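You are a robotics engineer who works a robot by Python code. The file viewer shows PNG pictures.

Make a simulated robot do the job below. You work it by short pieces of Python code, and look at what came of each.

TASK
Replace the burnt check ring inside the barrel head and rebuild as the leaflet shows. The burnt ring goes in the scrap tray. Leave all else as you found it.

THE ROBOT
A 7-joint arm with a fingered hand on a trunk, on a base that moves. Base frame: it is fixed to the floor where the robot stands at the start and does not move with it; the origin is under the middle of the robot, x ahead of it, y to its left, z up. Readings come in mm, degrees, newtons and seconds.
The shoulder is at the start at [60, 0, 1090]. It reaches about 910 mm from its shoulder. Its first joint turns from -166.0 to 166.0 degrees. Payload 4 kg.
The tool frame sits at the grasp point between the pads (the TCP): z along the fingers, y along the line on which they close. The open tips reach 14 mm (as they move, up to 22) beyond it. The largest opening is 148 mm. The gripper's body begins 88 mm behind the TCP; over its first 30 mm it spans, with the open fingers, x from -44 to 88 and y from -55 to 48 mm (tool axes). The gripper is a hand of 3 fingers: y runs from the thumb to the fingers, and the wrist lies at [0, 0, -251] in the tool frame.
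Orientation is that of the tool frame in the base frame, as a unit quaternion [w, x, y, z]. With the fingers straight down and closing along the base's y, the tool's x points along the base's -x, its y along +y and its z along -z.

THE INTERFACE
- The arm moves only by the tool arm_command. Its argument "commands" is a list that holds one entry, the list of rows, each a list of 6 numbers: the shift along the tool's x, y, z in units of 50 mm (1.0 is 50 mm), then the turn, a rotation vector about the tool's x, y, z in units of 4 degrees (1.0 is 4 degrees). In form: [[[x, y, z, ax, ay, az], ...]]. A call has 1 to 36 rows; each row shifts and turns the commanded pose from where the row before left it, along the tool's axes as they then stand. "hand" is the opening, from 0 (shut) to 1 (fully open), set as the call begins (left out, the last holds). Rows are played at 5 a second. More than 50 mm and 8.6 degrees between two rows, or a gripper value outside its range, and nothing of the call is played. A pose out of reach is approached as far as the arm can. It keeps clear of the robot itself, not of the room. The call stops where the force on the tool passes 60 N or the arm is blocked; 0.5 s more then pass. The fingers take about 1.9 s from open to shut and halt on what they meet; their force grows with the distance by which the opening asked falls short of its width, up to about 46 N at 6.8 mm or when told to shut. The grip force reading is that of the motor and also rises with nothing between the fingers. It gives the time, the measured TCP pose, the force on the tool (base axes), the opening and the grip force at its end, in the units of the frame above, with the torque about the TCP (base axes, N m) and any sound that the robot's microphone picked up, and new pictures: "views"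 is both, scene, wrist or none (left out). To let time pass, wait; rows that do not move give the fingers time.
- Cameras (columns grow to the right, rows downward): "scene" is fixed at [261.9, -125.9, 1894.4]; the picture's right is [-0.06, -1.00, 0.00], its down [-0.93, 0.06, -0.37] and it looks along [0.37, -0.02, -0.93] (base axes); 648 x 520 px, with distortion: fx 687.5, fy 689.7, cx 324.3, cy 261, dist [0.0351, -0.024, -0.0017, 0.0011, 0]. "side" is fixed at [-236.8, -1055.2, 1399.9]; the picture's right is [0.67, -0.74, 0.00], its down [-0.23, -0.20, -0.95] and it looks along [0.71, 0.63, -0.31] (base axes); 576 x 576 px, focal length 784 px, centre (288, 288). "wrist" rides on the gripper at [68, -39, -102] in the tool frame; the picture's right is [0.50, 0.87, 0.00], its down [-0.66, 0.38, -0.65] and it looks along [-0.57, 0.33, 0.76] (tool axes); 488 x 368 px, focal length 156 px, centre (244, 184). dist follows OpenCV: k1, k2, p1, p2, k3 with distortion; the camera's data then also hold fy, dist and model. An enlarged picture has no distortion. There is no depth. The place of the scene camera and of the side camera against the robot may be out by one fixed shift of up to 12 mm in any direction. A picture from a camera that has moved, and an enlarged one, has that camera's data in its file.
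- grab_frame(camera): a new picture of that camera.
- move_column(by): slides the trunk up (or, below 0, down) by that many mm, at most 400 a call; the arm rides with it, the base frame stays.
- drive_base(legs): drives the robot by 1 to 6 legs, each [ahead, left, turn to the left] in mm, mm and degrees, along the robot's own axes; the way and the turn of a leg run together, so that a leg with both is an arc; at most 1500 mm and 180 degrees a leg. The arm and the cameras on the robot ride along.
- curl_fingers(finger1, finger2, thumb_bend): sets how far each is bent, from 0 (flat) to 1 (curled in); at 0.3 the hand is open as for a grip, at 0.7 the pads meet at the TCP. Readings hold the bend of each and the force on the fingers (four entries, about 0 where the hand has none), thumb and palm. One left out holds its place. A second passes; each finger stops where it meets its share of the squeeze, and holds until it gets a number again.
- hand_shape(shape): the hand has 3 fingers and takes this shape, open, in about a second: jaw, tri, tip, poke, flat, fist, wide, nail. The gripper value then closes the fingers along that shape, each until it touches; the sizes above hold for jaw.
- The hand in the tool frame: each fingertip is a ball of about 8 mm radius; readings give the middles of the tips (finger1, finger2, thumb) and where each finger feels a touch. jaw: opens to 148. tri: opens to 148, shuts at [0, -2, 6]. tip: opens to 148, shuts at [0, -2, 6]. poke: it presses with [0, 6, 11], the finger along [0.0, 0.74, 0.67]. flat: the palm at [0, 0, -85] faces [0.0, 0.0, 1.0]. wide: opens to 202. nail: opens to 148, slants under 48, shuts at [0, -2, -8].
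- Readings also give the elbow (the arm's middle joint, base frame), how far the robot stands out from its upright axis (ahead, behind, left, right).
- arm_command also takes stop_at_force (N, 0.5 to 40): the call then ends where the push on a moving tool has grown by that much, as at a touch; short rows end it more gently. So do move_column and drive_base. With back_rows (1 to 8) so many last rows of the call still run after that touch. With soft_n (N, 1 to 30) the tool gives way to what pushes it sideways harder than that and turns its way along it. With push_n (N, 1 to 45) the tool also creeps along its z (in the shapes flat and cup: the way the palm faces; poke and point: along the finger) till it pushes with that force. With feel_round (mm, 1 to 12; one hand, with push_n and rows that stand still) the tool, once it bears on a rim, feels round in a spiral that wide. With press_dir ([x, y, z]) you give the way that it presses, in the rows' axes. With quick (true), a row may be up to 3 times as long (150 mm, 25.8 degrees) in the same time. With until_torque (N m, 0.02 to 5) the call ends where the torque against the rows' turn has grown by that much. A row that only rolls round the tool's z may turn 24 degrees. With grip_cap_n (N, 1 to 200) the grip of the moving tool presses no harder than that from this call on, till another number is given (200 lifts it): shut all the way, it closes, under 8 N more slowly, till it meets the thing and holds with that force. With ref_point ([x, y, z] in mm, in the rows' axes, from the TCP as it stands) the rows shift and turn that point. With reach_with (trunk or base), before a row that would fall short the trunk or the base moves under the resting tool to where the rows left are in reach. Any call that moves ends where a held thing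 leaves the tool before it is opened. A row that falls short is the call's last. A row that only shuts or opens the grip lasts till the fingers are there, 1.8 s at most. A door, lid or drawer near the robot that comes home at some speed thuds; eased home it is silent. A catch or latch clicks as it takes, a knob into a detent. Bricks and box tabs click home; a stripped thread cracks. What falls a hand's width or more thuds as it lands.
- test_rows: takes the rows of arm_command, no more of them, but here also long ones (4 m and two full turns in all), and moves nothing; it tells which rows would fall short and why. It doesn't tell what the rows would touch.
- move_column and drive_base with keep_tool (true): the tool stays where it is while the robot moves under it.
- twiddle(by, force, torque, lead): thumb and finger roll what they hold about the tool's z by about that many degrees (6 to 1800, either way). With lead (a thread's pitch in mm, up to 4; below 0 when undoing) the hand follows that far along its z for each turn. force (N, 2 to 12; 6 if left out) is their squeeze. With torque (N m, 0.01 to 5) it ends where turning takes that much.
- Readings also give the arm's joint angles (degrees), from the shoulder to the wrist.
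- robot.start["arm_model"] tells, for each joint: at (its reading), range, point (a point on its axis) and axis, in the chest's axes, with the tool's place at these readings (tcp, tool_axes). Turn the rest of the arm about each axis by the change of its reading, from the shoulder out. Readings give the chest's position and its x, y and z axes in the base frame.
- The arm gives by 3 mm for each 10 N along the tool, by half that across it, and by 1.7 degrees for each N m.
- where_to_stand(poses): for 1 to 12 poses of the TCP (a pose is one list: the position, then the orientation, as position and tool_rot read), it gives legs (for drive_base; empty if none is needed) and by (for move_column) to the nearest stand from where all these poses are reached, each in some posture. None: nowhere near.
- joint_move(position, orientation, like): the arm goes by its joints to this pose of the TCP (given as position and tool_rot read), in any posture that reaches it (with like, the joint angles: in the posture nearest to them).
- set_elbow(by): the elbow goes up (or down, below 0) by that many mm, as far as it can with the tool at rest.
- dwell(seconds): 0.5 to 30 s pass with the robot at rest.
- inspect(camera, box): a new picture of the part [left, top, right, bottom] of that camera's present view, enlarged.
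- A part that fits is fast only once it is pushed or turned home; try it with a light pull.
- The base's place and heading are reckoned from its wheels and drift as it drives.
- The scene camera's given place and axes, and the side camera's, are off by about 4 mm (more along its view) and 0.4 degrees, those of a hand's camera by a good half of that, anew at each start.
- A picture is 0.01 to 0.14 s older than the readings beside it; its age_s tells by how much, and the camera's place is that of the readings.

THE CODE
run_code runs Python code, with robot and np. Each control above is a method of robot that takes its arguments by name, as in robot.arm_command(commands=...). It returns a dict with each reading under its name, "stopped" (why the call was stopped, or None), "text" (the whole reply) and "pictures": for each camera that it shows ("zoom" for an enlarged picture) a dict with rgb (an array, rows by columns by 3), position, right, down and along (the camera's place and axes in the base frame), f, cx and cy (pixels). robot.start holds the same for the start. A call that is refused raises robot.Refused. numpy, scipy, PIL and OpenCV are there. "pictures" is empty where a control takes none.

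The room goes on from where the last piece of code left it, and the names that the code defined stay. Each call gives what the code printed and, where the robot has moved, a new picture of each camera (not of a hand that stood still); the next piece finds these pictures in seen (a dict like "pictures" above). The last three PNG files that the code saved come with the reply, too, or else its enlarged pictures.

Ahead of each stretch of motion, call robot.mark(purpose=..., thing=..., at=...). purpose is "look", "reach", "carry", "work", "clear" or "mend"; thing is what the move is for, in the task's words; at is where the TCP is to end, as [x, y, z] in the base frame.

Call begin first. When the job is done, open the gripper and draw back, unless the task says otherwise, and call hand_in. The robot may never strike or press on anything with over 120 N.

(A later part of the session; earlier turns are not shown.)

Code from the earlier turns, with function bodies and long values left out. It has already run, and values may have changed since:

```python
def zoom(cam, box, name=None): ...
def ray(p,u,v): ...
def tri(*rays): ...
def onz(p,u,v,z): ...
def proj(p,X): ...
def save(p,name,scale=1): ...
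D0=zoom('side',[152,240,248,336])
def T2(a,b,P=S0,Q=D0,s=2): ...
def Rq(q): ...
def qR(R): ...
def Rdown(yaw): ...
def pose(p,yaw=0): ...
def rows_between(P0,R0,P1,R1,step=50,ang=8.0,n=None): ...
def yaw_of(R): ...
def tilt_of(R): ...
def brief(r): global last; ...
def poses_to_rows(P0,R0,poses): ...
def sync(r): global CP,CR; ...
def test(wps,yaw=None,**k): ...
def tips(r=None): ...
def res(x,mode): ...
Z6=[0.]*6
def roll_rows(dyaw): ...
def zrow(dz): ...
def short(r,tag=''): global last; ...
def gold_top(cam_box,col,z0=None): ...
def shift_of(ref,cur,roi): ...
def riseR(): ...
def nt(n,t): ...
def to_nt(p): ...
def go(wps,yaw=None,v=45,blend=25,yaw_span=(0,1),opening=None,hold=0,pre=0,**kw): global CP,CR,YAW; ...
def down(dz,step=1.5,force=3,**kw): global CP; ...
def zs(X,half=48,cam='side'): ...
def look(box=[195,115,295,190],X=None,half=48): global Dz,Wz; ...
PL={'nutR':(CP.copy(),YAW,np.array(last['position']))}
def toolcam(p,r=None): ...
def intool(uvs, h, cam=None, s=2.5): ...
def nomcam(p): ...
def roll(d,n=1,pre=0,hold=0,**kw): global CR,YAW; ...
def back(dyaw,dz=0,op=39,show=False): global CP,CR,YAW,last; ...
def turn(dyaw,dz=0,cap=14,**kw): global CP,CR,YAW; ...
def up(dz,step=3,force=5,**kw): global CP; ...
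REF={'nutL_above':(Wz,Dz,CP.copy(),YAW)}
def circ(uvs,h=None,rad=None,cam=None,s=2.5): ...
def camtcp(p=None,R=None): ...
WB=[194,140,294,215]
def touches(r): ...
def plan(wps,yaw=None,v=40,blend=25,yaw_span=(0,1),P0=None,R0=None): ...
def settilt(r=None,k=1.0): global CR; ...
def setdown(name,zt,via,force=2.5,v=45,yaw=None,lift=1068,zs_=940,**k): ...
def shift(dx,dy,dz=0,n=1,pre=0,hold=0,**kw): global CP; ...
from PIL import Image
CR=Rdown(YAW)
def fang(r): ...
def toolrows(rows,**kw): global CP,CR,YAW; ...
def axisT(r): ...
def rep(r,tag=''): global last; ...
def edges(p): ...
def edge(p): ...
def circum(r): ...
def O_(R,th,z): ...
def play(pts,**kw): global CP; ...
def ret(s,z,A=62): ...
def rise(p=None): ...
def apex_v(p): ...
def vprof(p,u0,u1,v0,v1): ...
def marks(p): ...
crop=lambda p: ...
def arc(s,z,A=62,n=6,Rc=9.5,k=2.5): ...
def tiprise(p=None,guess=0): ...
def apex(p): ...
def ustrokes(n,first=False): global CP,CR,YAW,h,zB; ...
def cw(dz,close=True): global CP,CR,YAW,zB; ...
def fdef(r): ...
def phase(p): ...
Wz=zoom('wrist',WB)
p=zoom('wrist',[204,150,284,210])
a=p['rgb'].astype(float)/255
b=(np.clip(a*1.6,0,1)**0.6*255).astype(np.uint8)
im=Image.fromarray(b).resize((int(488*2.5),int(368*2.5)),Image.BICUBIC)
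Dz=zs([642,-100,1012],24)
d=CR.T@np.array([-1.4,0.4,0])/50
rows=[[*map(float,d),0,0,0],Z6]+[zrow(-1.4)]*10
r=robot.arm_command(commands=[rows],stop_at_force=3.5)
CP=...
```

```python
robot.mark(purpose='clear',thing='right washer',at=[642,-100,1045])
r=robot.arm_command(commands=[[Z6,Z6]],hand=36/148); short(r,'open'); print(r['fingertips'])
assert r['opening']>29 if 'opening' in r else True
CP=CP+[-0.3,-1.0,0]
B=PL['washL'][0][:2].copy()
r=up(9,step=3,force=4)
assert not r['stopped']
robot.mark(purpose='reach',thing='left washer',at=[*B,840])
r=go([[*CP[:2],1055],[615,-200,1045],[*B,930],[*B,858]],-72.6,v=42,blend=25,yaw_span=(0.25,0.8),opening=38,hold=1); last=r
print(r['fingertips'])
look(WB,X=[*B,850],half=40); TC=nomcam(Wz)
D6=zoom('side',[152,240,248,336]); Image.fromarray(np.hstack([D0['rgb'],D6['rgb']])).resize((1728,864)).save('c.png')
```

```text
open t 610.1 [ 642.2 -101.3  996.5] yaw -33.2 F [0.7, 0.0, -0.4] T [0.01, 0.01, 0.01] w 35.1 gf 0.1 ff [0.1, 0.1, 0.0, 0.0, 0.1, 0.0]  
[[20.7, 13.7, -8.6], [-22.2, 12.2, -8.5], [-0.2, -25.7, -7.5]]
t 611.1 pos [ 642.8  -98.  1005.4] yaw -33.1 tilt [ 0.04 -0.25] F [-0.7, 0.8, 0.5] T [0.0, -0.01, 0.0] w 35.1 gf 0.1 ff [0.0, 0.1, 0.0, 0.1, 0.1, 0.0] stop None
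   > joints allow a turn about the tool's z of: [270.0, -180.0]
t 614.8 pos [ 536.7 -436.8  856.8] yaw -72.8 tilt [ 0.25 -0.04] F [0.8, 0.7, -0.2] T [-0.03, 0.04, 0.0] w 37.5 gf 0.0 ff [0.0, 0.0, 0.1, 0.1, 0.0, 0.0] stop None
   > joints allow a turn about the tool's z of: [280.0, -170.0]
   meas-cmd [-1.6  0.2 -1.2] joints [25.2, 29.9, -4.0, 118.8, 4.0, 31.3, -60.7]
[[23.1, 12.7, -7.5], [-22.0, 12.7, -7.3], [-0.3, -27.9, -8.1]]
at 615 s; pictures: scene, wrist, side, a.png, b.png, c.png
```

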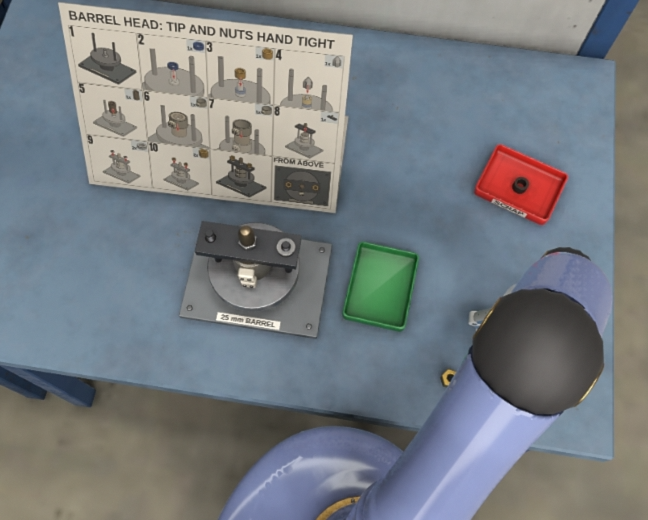

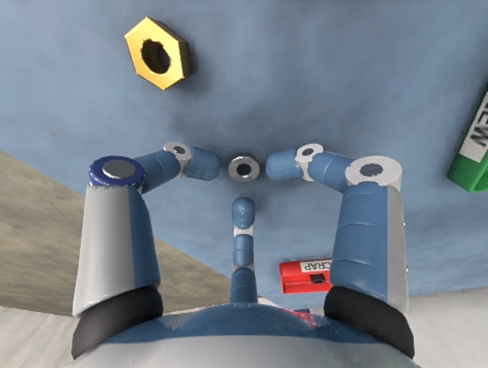

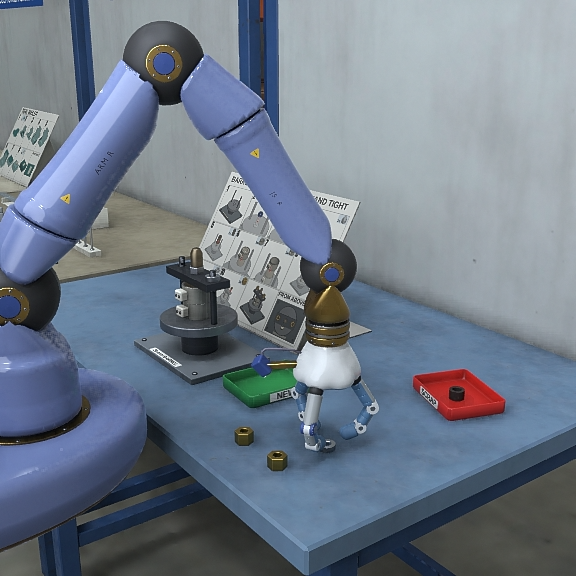

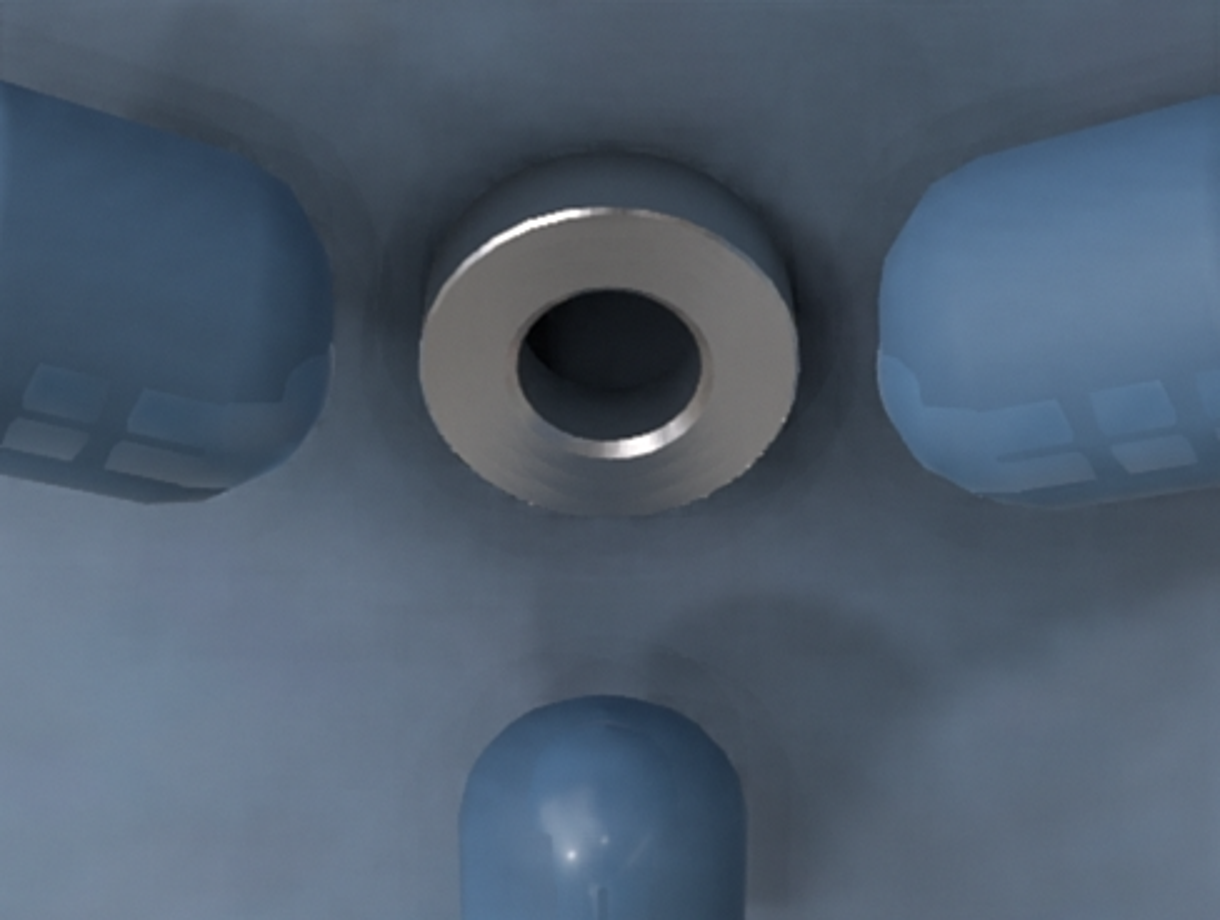

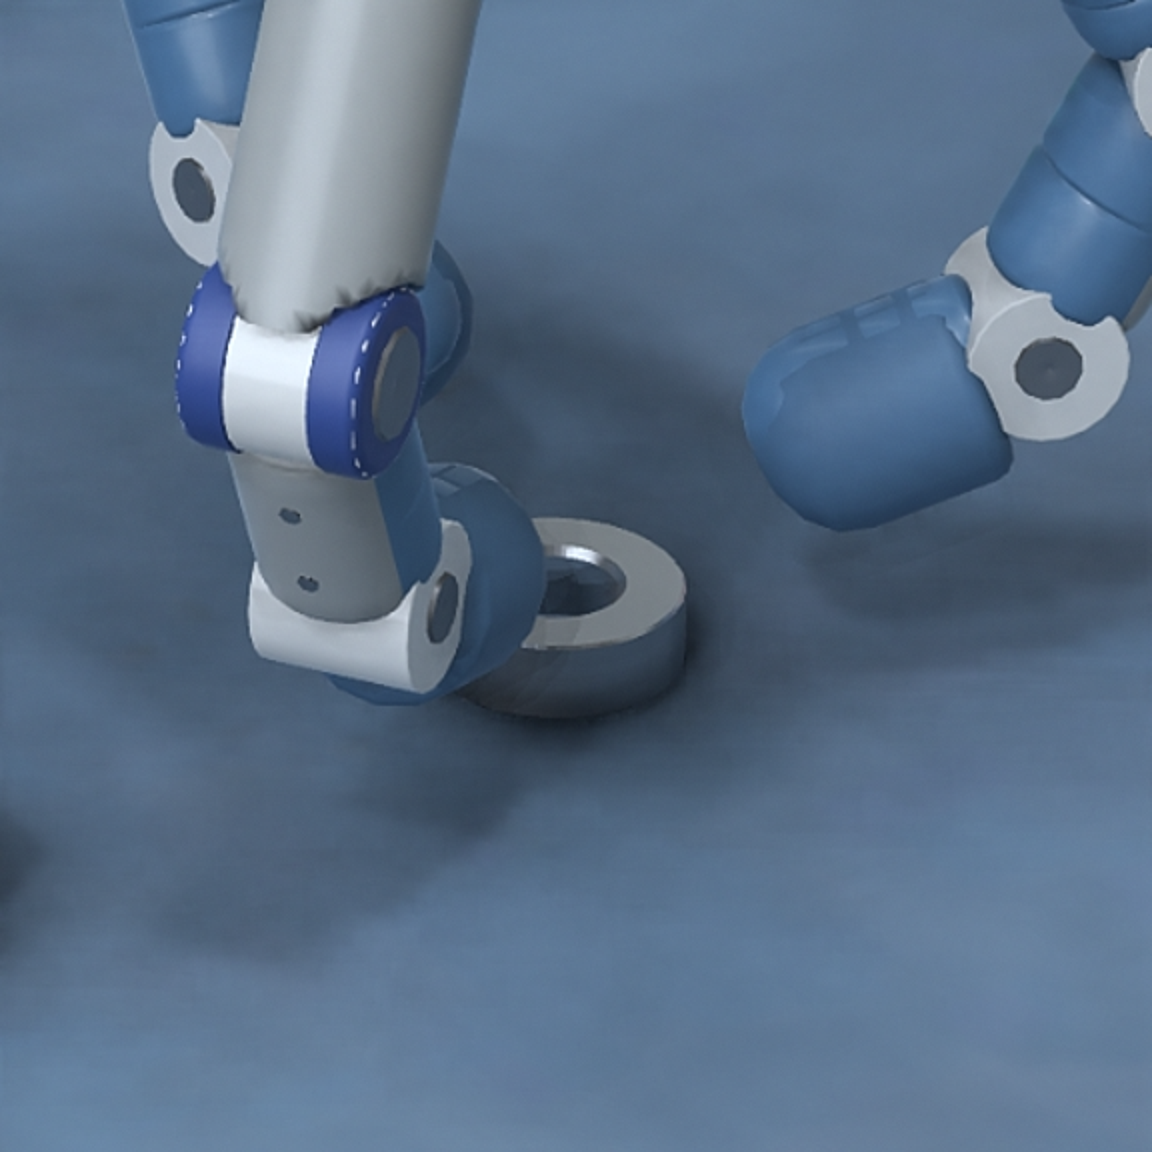

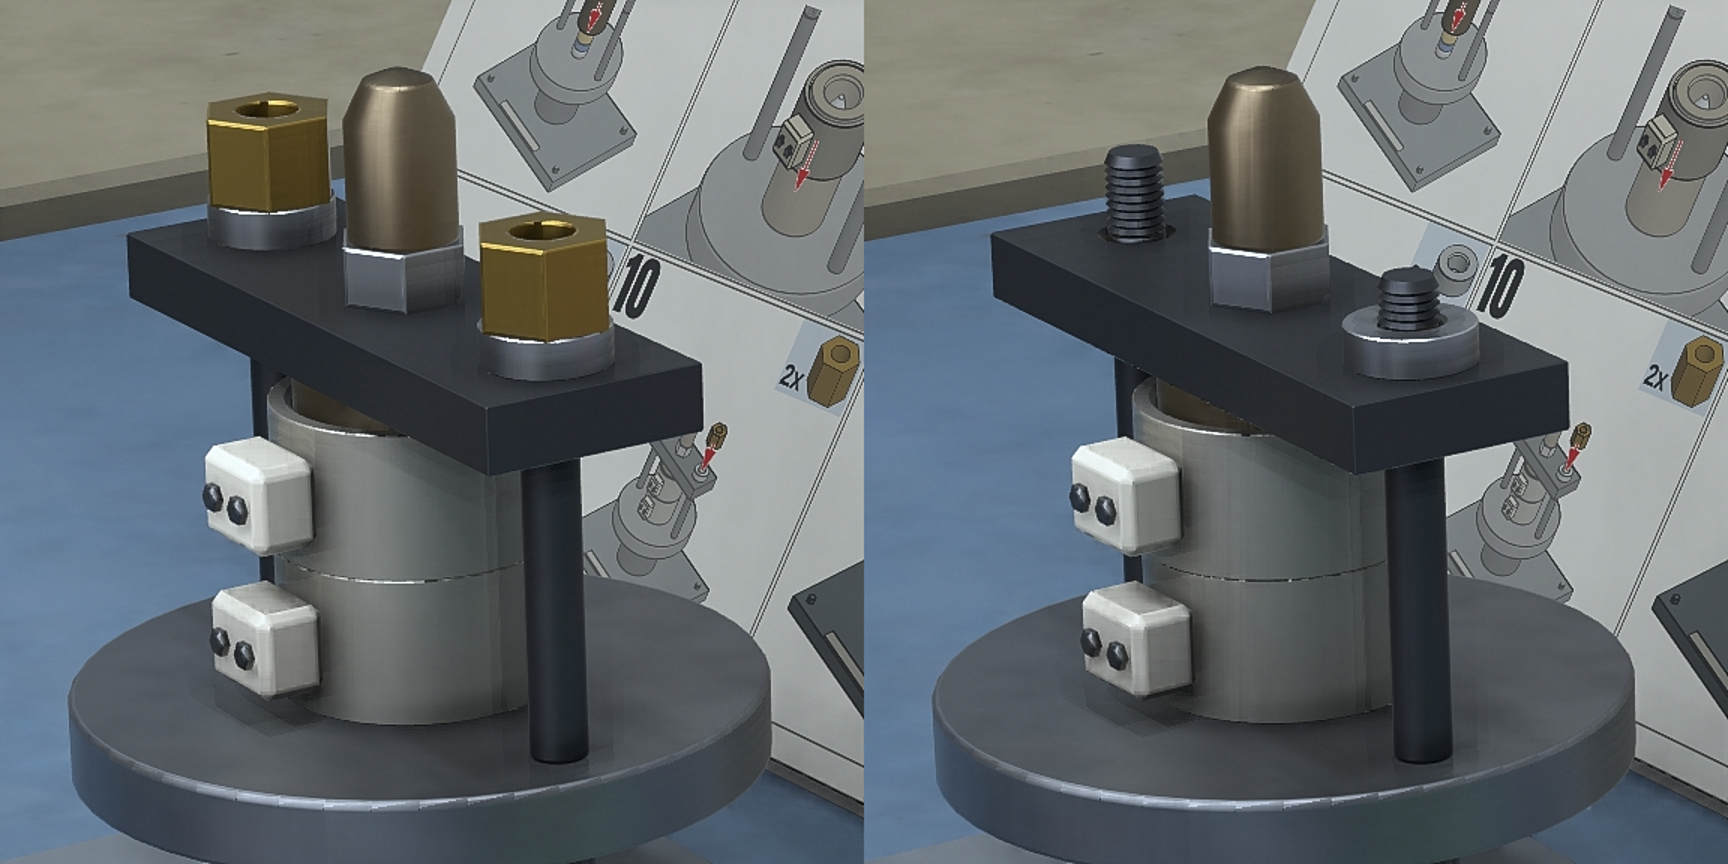

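```python
o,h_=circ([(419,362),(606,207),(799,362),(610,516),(470,468),(750,466),(487,243),(730,245)],rad=13.36)
assert np.linalg.norm(o)<6
B2=CP[:2]+o
r=go([[*B2,850],[*B2,844]],v=6,blend=3,opening=35)
r=down(8,step=1.1,force=2.0)
Wz=zoom('wrist',WB); save(Wz,'c.png',2)
r=robot.arm_command(commands=[[zrow(0.3),Z6,Z6,Z6]],hand=0,grip_cap_n=5); CP=CP+[0,0,0.3]; brief(r); print(r['fingertips'])
robot.mark(purpose='carry',thing='left washer',at=[663,5.5,997])
r=robot.arm_command(commands=[[zrow(1.2),zrow(1.6),zrow(2.5),zrow(4)]],grip_cap_n=10); CP=CP+[0,0,9.3]; brief(r); print(r['fingertips'],CP)
look(WB,X=[*B,850],half=32); TC=nomcam(Wz)
```

```text
tool xy [-0.91  0.44] h -8.05 base offset [ 0.69 -0.74] rms 0.05
t 616.1 pos [ 538.5 -437.5  841.3] yaw -72.8 tilt [ 0.18 -0.14] F [1.4, 0.1, -0.9] T [-0.03, 0.01, -0.02] w 34.3 gf 0.1 ff [0.0, 0.0, 0.0, 0.1, 0.0, 0.0] stop None
   > joints allow a turn about the tool's z of: [280.0, -170.0]
   meas-cmd [-0.49  0.24 -2.7 ] joints [25.4, 32.1, -3.7, 118.5, 4.2, 29.4, -60.8]
t 617.7 pos [ 537.8 -436.9  839.5] yaw -72.8 tilt [ 0.18 -0.14] F [0.0, 0.3, 0.0] T [0.02, -0.04, 0.02] w 35.2 gf 0.1 ff [0.4, 0.2, 0.0, 0.0, 0.1, 0.1] stop stopped in row 5: the force on the tool changed by as much as was asked; the commanded pose now lies on the row's line, as far along as the tool got
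   > touch: [[20.2, 6.7, 0.4], -, -]
   > joints allow a turn about the tool's z of: [280.0, -170.0]
   > stopped in row 5: the force on the tool changed by as much as was asked; the commanded pose now lies on the row's line, as far along as the tool got
t 619.0 pos [ 537.6 -438.1  841.3] yaw -72.8 tilt [ 0.25 -0.04] F [-1.1, 0.3, -0.9] T [-0.02, 0.01, -0.02] w 22.5 gf 5.4 ff [3.3, 3.4, 0.0, 0.0, 1.9, 0.0] stop None
   > mean force: [0.03, 0.07, 0.33]
   > touch: [[9.9, 7.0, -8.1], [-11.4, 6.4, -8.0], [-2.0, -13.2, -7.7]]
   > joints allow a turn about the tool's z of: [280.0, -170.0]
[[15.7, 9.1, -8.8], [-16.1, 9.3, -9.5], [0.2, -19.3, -8.6]]
t 620.3 pos [ 538.1 -436.9  848.1] yaw -72.8 tilt [0.16 0.02] F [0.9, 0.4, -0.1] T [-0.02, 0.01, 0.02] w 22.4 gf 10.4 ff [6.5, 7.6, 0.0, 0.0, 6.3, 0.0] stop None
   > touch: [[10.1, 7.2, -7.0], [-11.4, 4.2, -7.7], [-2.6, -13.4, -6.9]]
   > joints allow a turn about the tool's z of: [280.0, -170.0]
[[14.5, 8.3, -9.4], [-16.3, 8.0, -8.2], [0.2, -19.3, -8.6]] [ 538.99 -437.74  849.1 ]
at 620 s; pictures: scene, wrist, side, c.png, a.png, b.png
```

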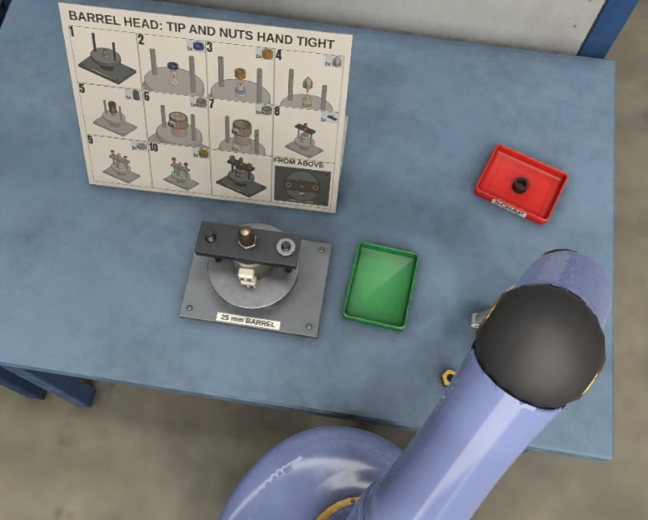

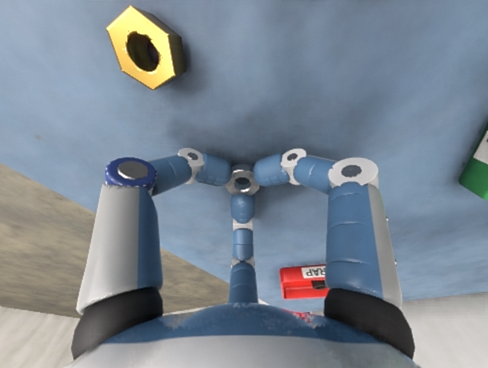

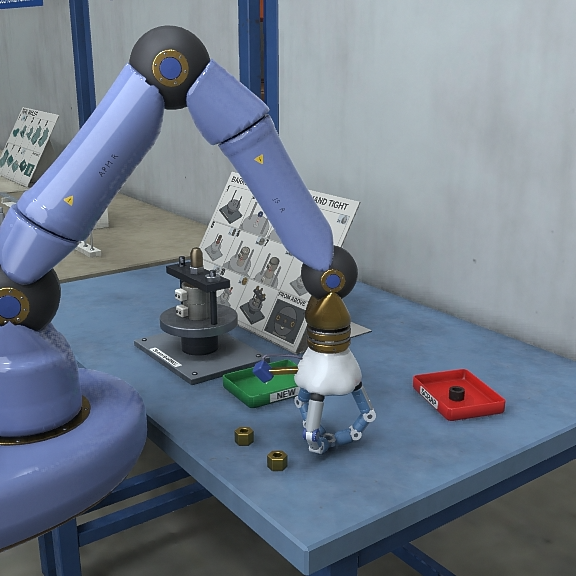

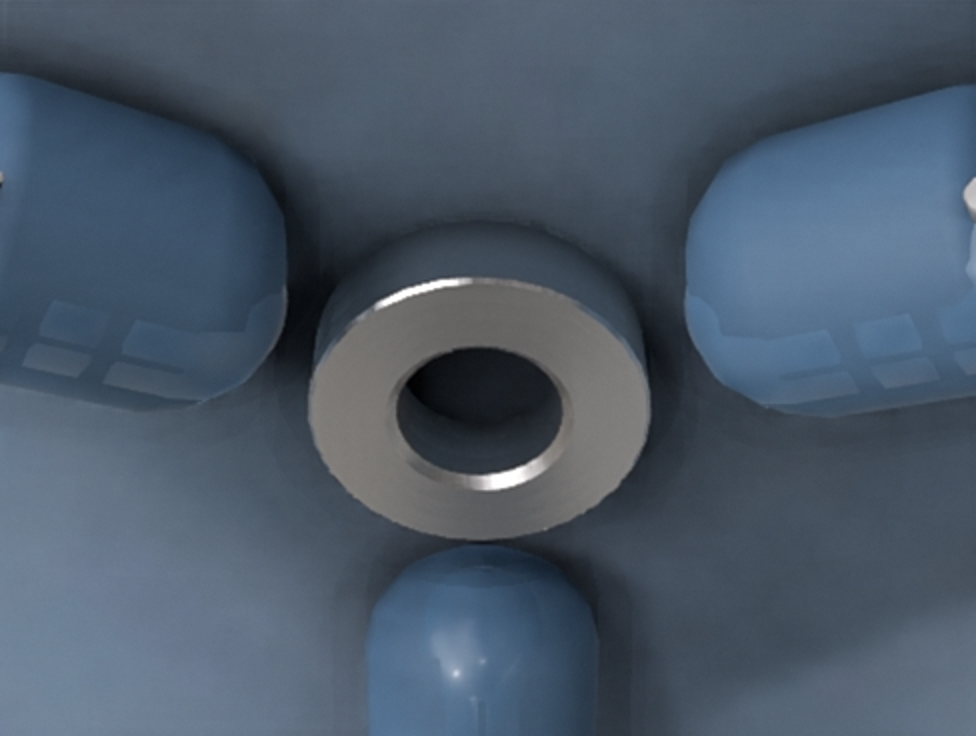

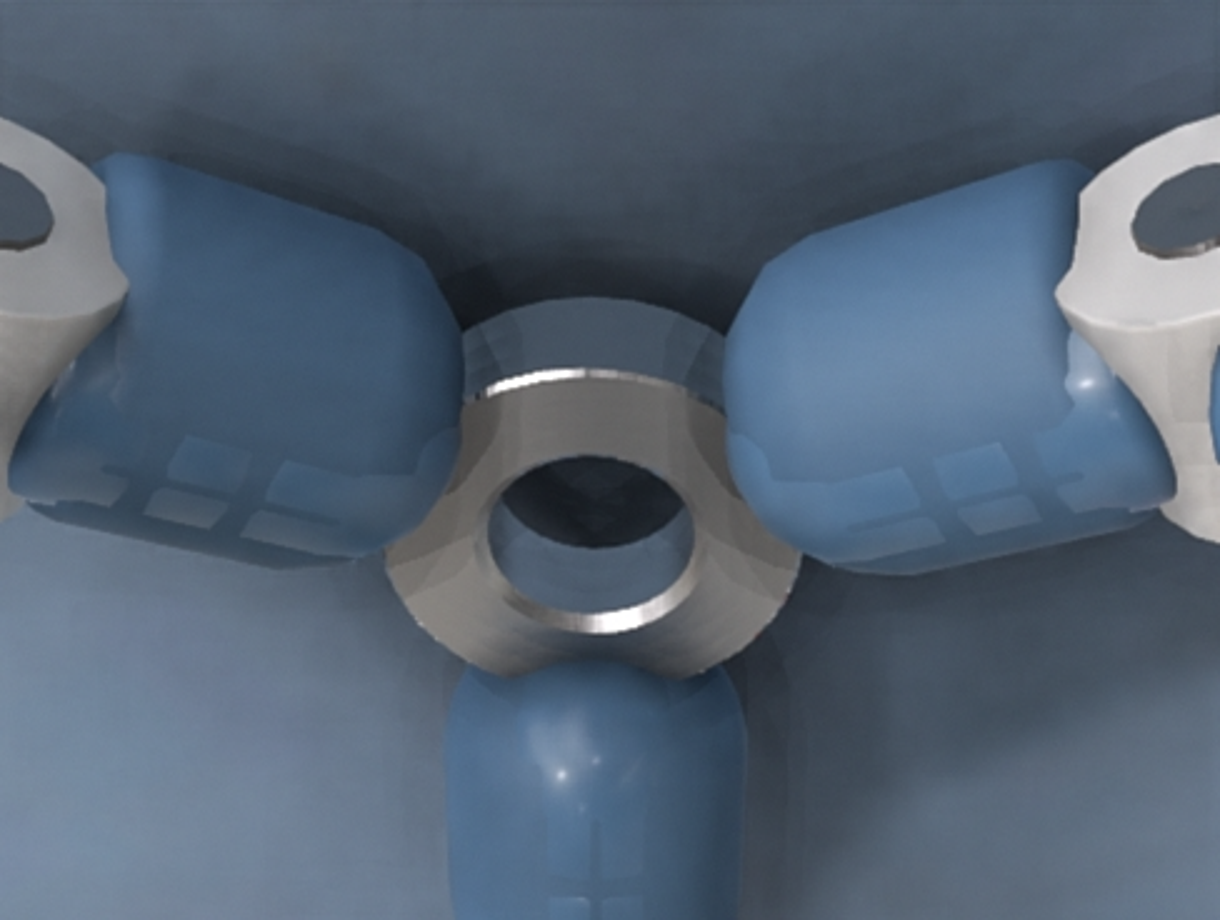

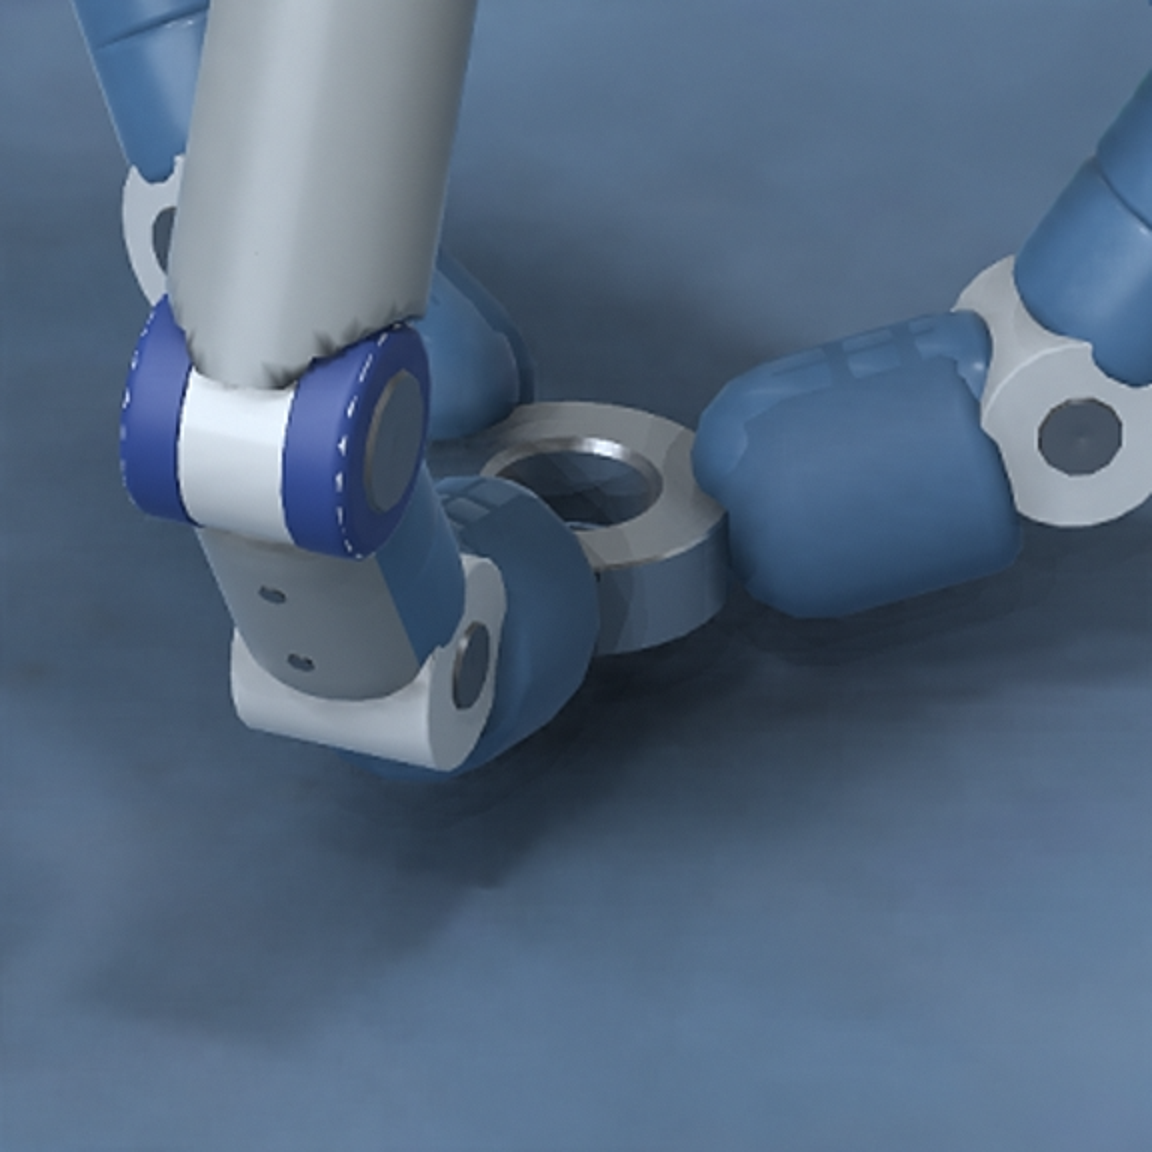

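```python
print('left washer in hand'); oL,hL=circ([(488,535),(592,455),(695,535),(592,613)],rad=6.45)
oL_t=CR.T@np.r_[oL,0]
print('right washer in hand (earlier picture)'); oR,hR=circ([(483,515),(587,435),(692,515),(587,594)],rad=6.45)
oR_t=CR.T@np.r_[oR,0]
SR=np.array([641.7,-100.3])+(Rdown(-33)@oR_t)[:2]
SL=SR+[21.9,105.9]
T_=SL-(Rdown(-72.6)@oL_t)[:2]
print(SR,SL,T_,REF['washL_above'][2:],REF['washR_above'][2:])
test([[*CP[:2],920],[615,-200,1062],[*T_,1072],[*T_,1018]],v=42,blend=25)
```

```text
left washer in hand
tool xy [ 0.05 -1.33] h 11.78 base offset [-1.28 -0.35] rms 0.02
right washer in hand (earlier picture)
tool xy [ 0.96 -2.13] h 11.31 base offset [-2.32  0.28] rms 0.02
[ 639.73 -101.57] [661.63   4.33] [662.92   4.68] (array([ 662.3,    4.6, 1016.3]), -72.6) (array([ 639.53, -101.1 , 1016.5 ]), -33)
20 every row is in reach
fingertips at the last pose, as now bent (base frame): [[667.0, 22.0, 1028.0], [676.0, -8.0, 1028.0], [646.0, -1.0, 1028.0]]
at 620 s; pictures: scene, wrist, side
```

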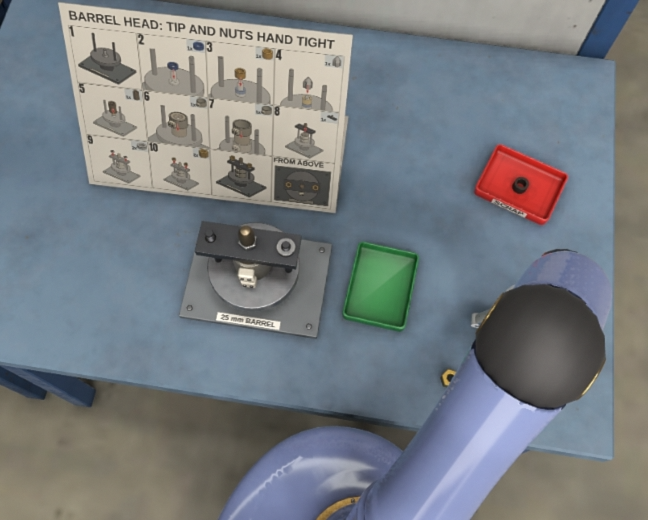

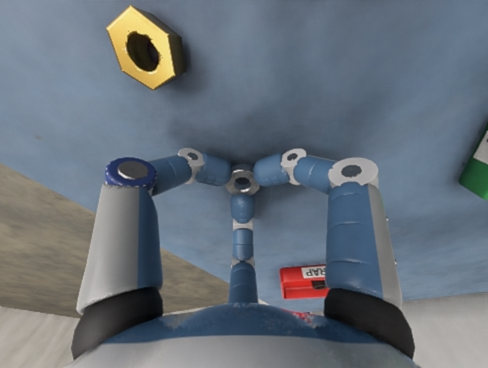

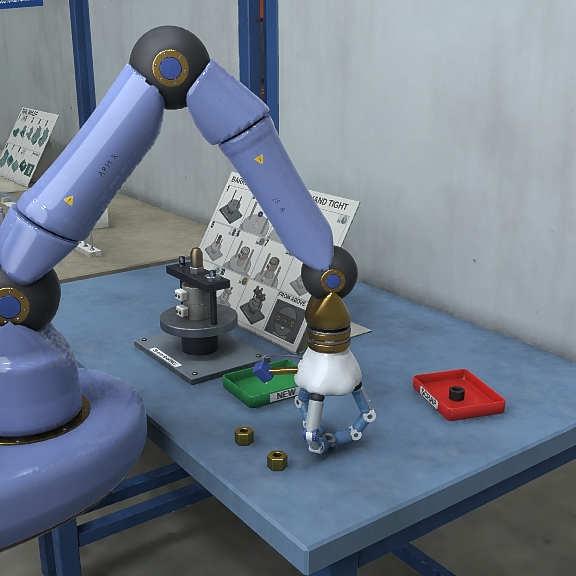

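```python
T_=np.array([663.0,5.3])
r=go([[*CP[:2],920],[615,-200,1064],[*T_,1074],[*T_,1018]],v=42,blend=25,hold=1); last=r
look(WB,X=[*T_,1010],half=32); TC=nomcam(Wz)
```

```text
t 624.5 pos [ 662.8    5.7 1017.7] yaw -72.9 tilt [0.16 0.02] F [-1.3, 0.1, 0.1] T [-0.03, 0.03, 0.0] w 21.6 gf 10.0 ff [6.3, 7.3, 0.1, 0.0, 5.6, 0.0] stop None
   > touch: [[9.5, 6.6, -7.5], [-12.0, 5.5, -7.0], [-1.5, -12.4, -6.6]]
   > joints allow a turn about the tool's z of: [210.0, -220.0]
   meas-cmd [-0.2  0.4 -0.3] joints [-22.5, 24.0, 15.9, 94.2, -7.4, 62.8, 12.0]
at 625 s; pictures: scene, wrist, side, a.png, b.png
```

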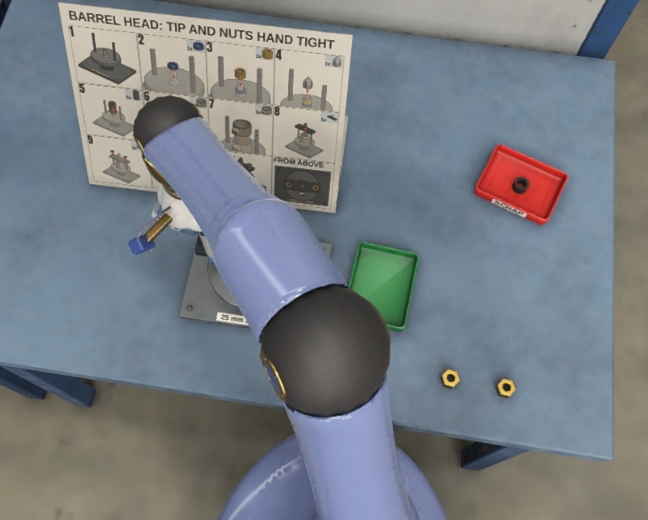

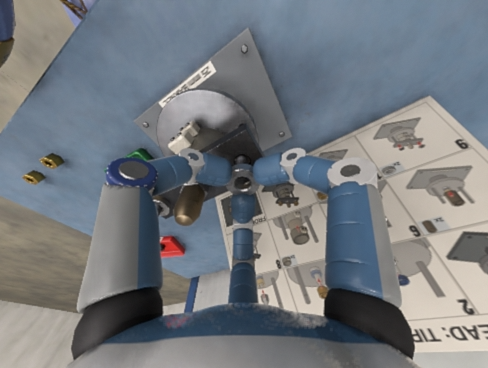

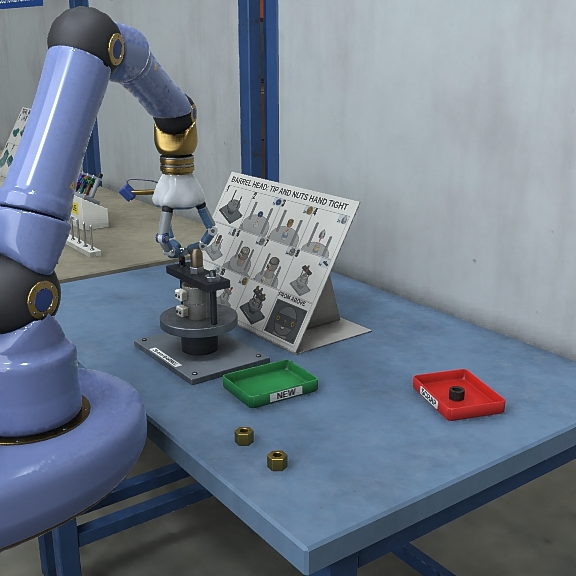

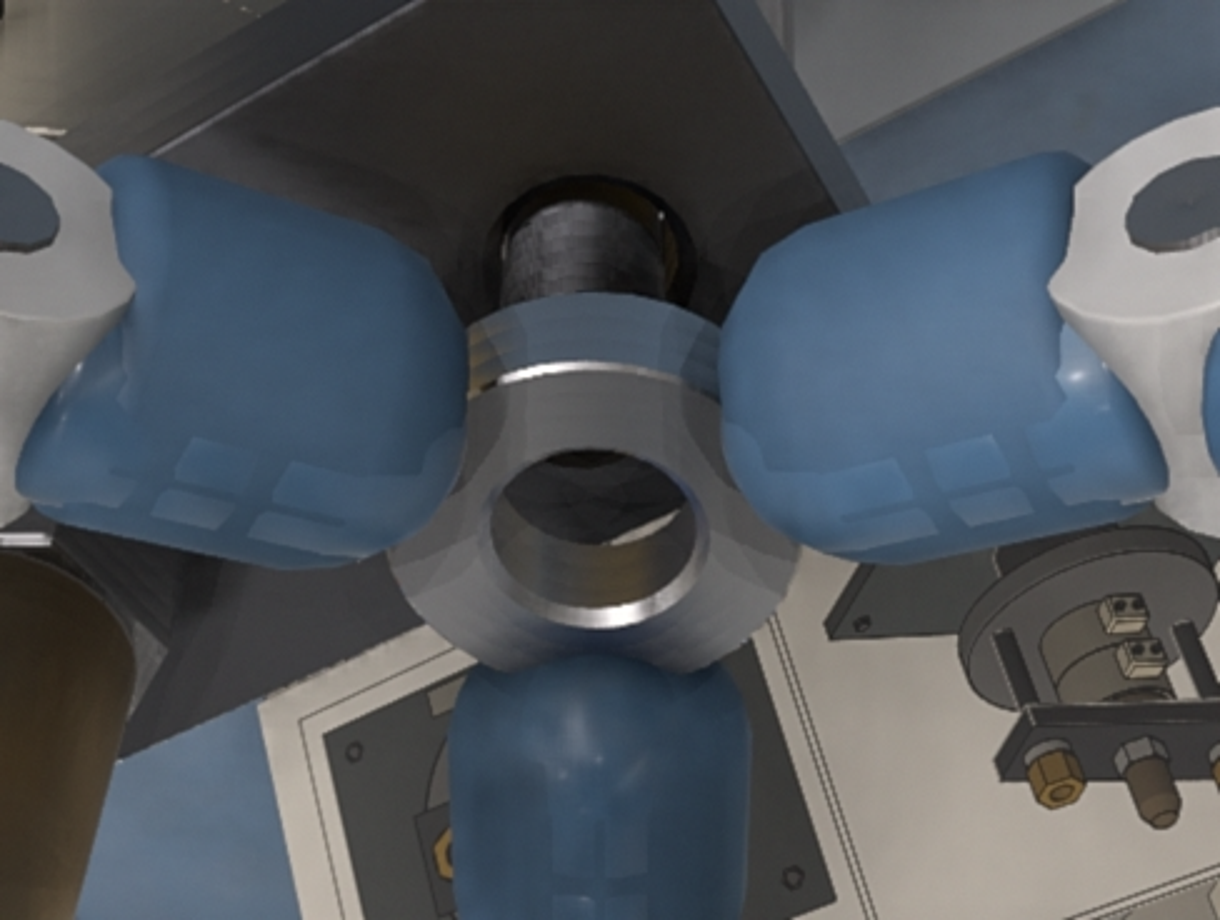

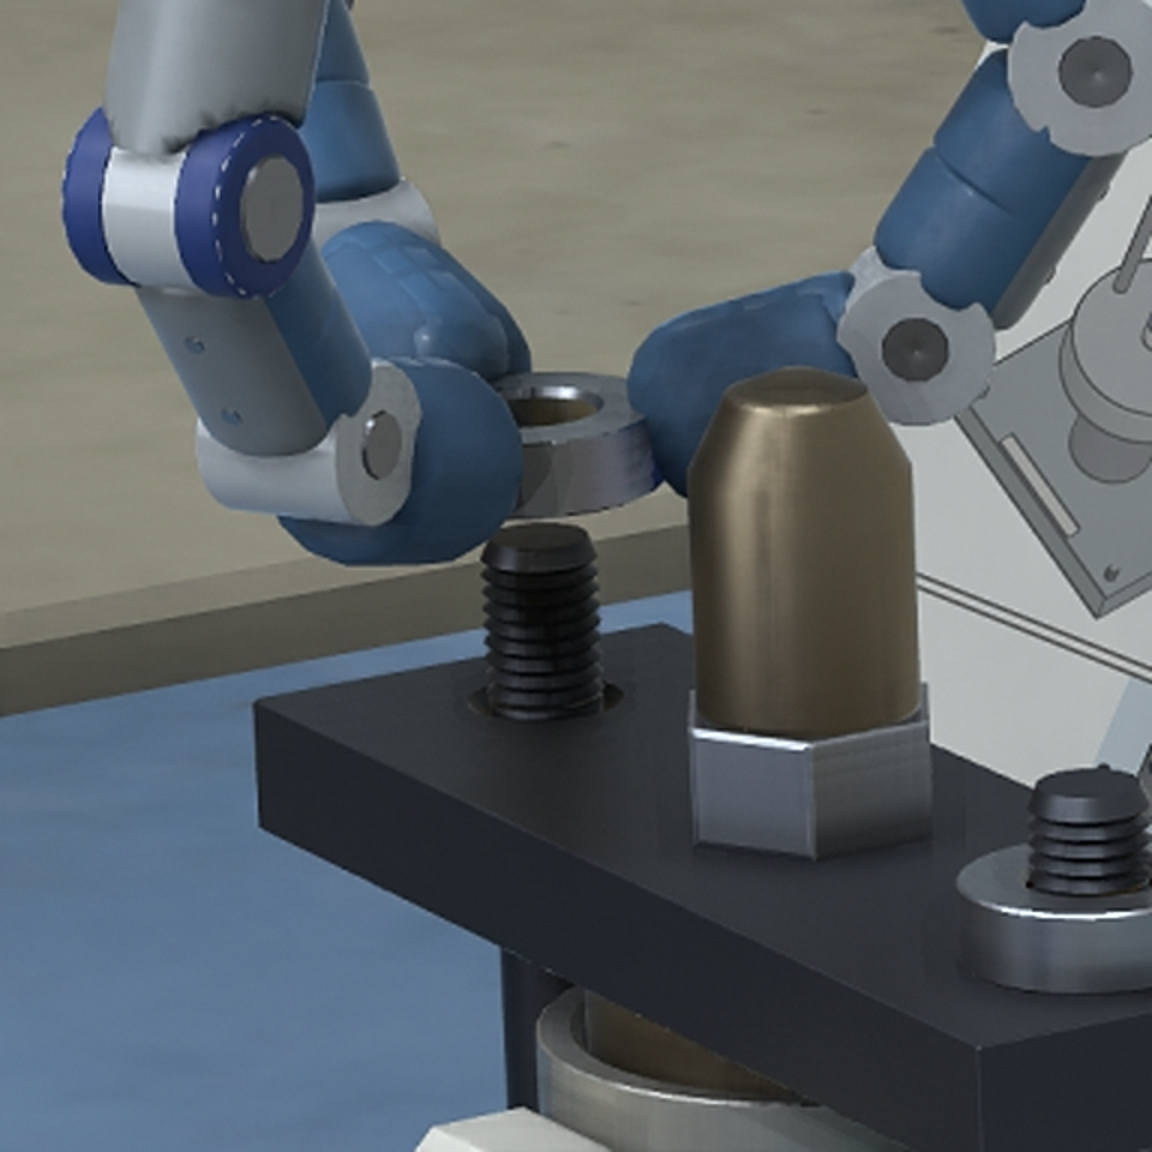

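```python
d=CR.T@np.array([-1.0,0.1,-2.0])/50
rows=[[*map(float,d),0,0,0]]+[zrow(-1.4)]*14
r=robot.arm_command(commands=[rows],stop_at_force=3.5); last=r
if r['stopped']: CP=np.array([CP[0]-1.0,CP[1]+0.1,r['position'][2]])
else: CP=CP+[-1.0,0.1,-21.6]
brief(r); print(CP)
look(WB,X=[*T_,1010],half=32); TC=nomcam(Wz)
```

```text
t 627.8 pos [662.6   4.8 996.5] yaw -72.9 tilt [0.16 0.02] F [-0.1, 0.0, 0.1] T [0.02, -0.05, 0.0] w 22.4 gf 7.0 ff [4.3, 5.5, 0.0, 0.1, 3.8, 0.0] stop None
   > touch: [[9.3, 6.8, -8.2], [-12.3, 5.6, -8.1], [-1.9, -12.7, -6.5]]
   > joints allow a turn about the tool's z of: [210.0, -220.0]
[662.    5.4 996.4]
at 628 s; pictures: scene, wrist, side, a.png, b.png
```

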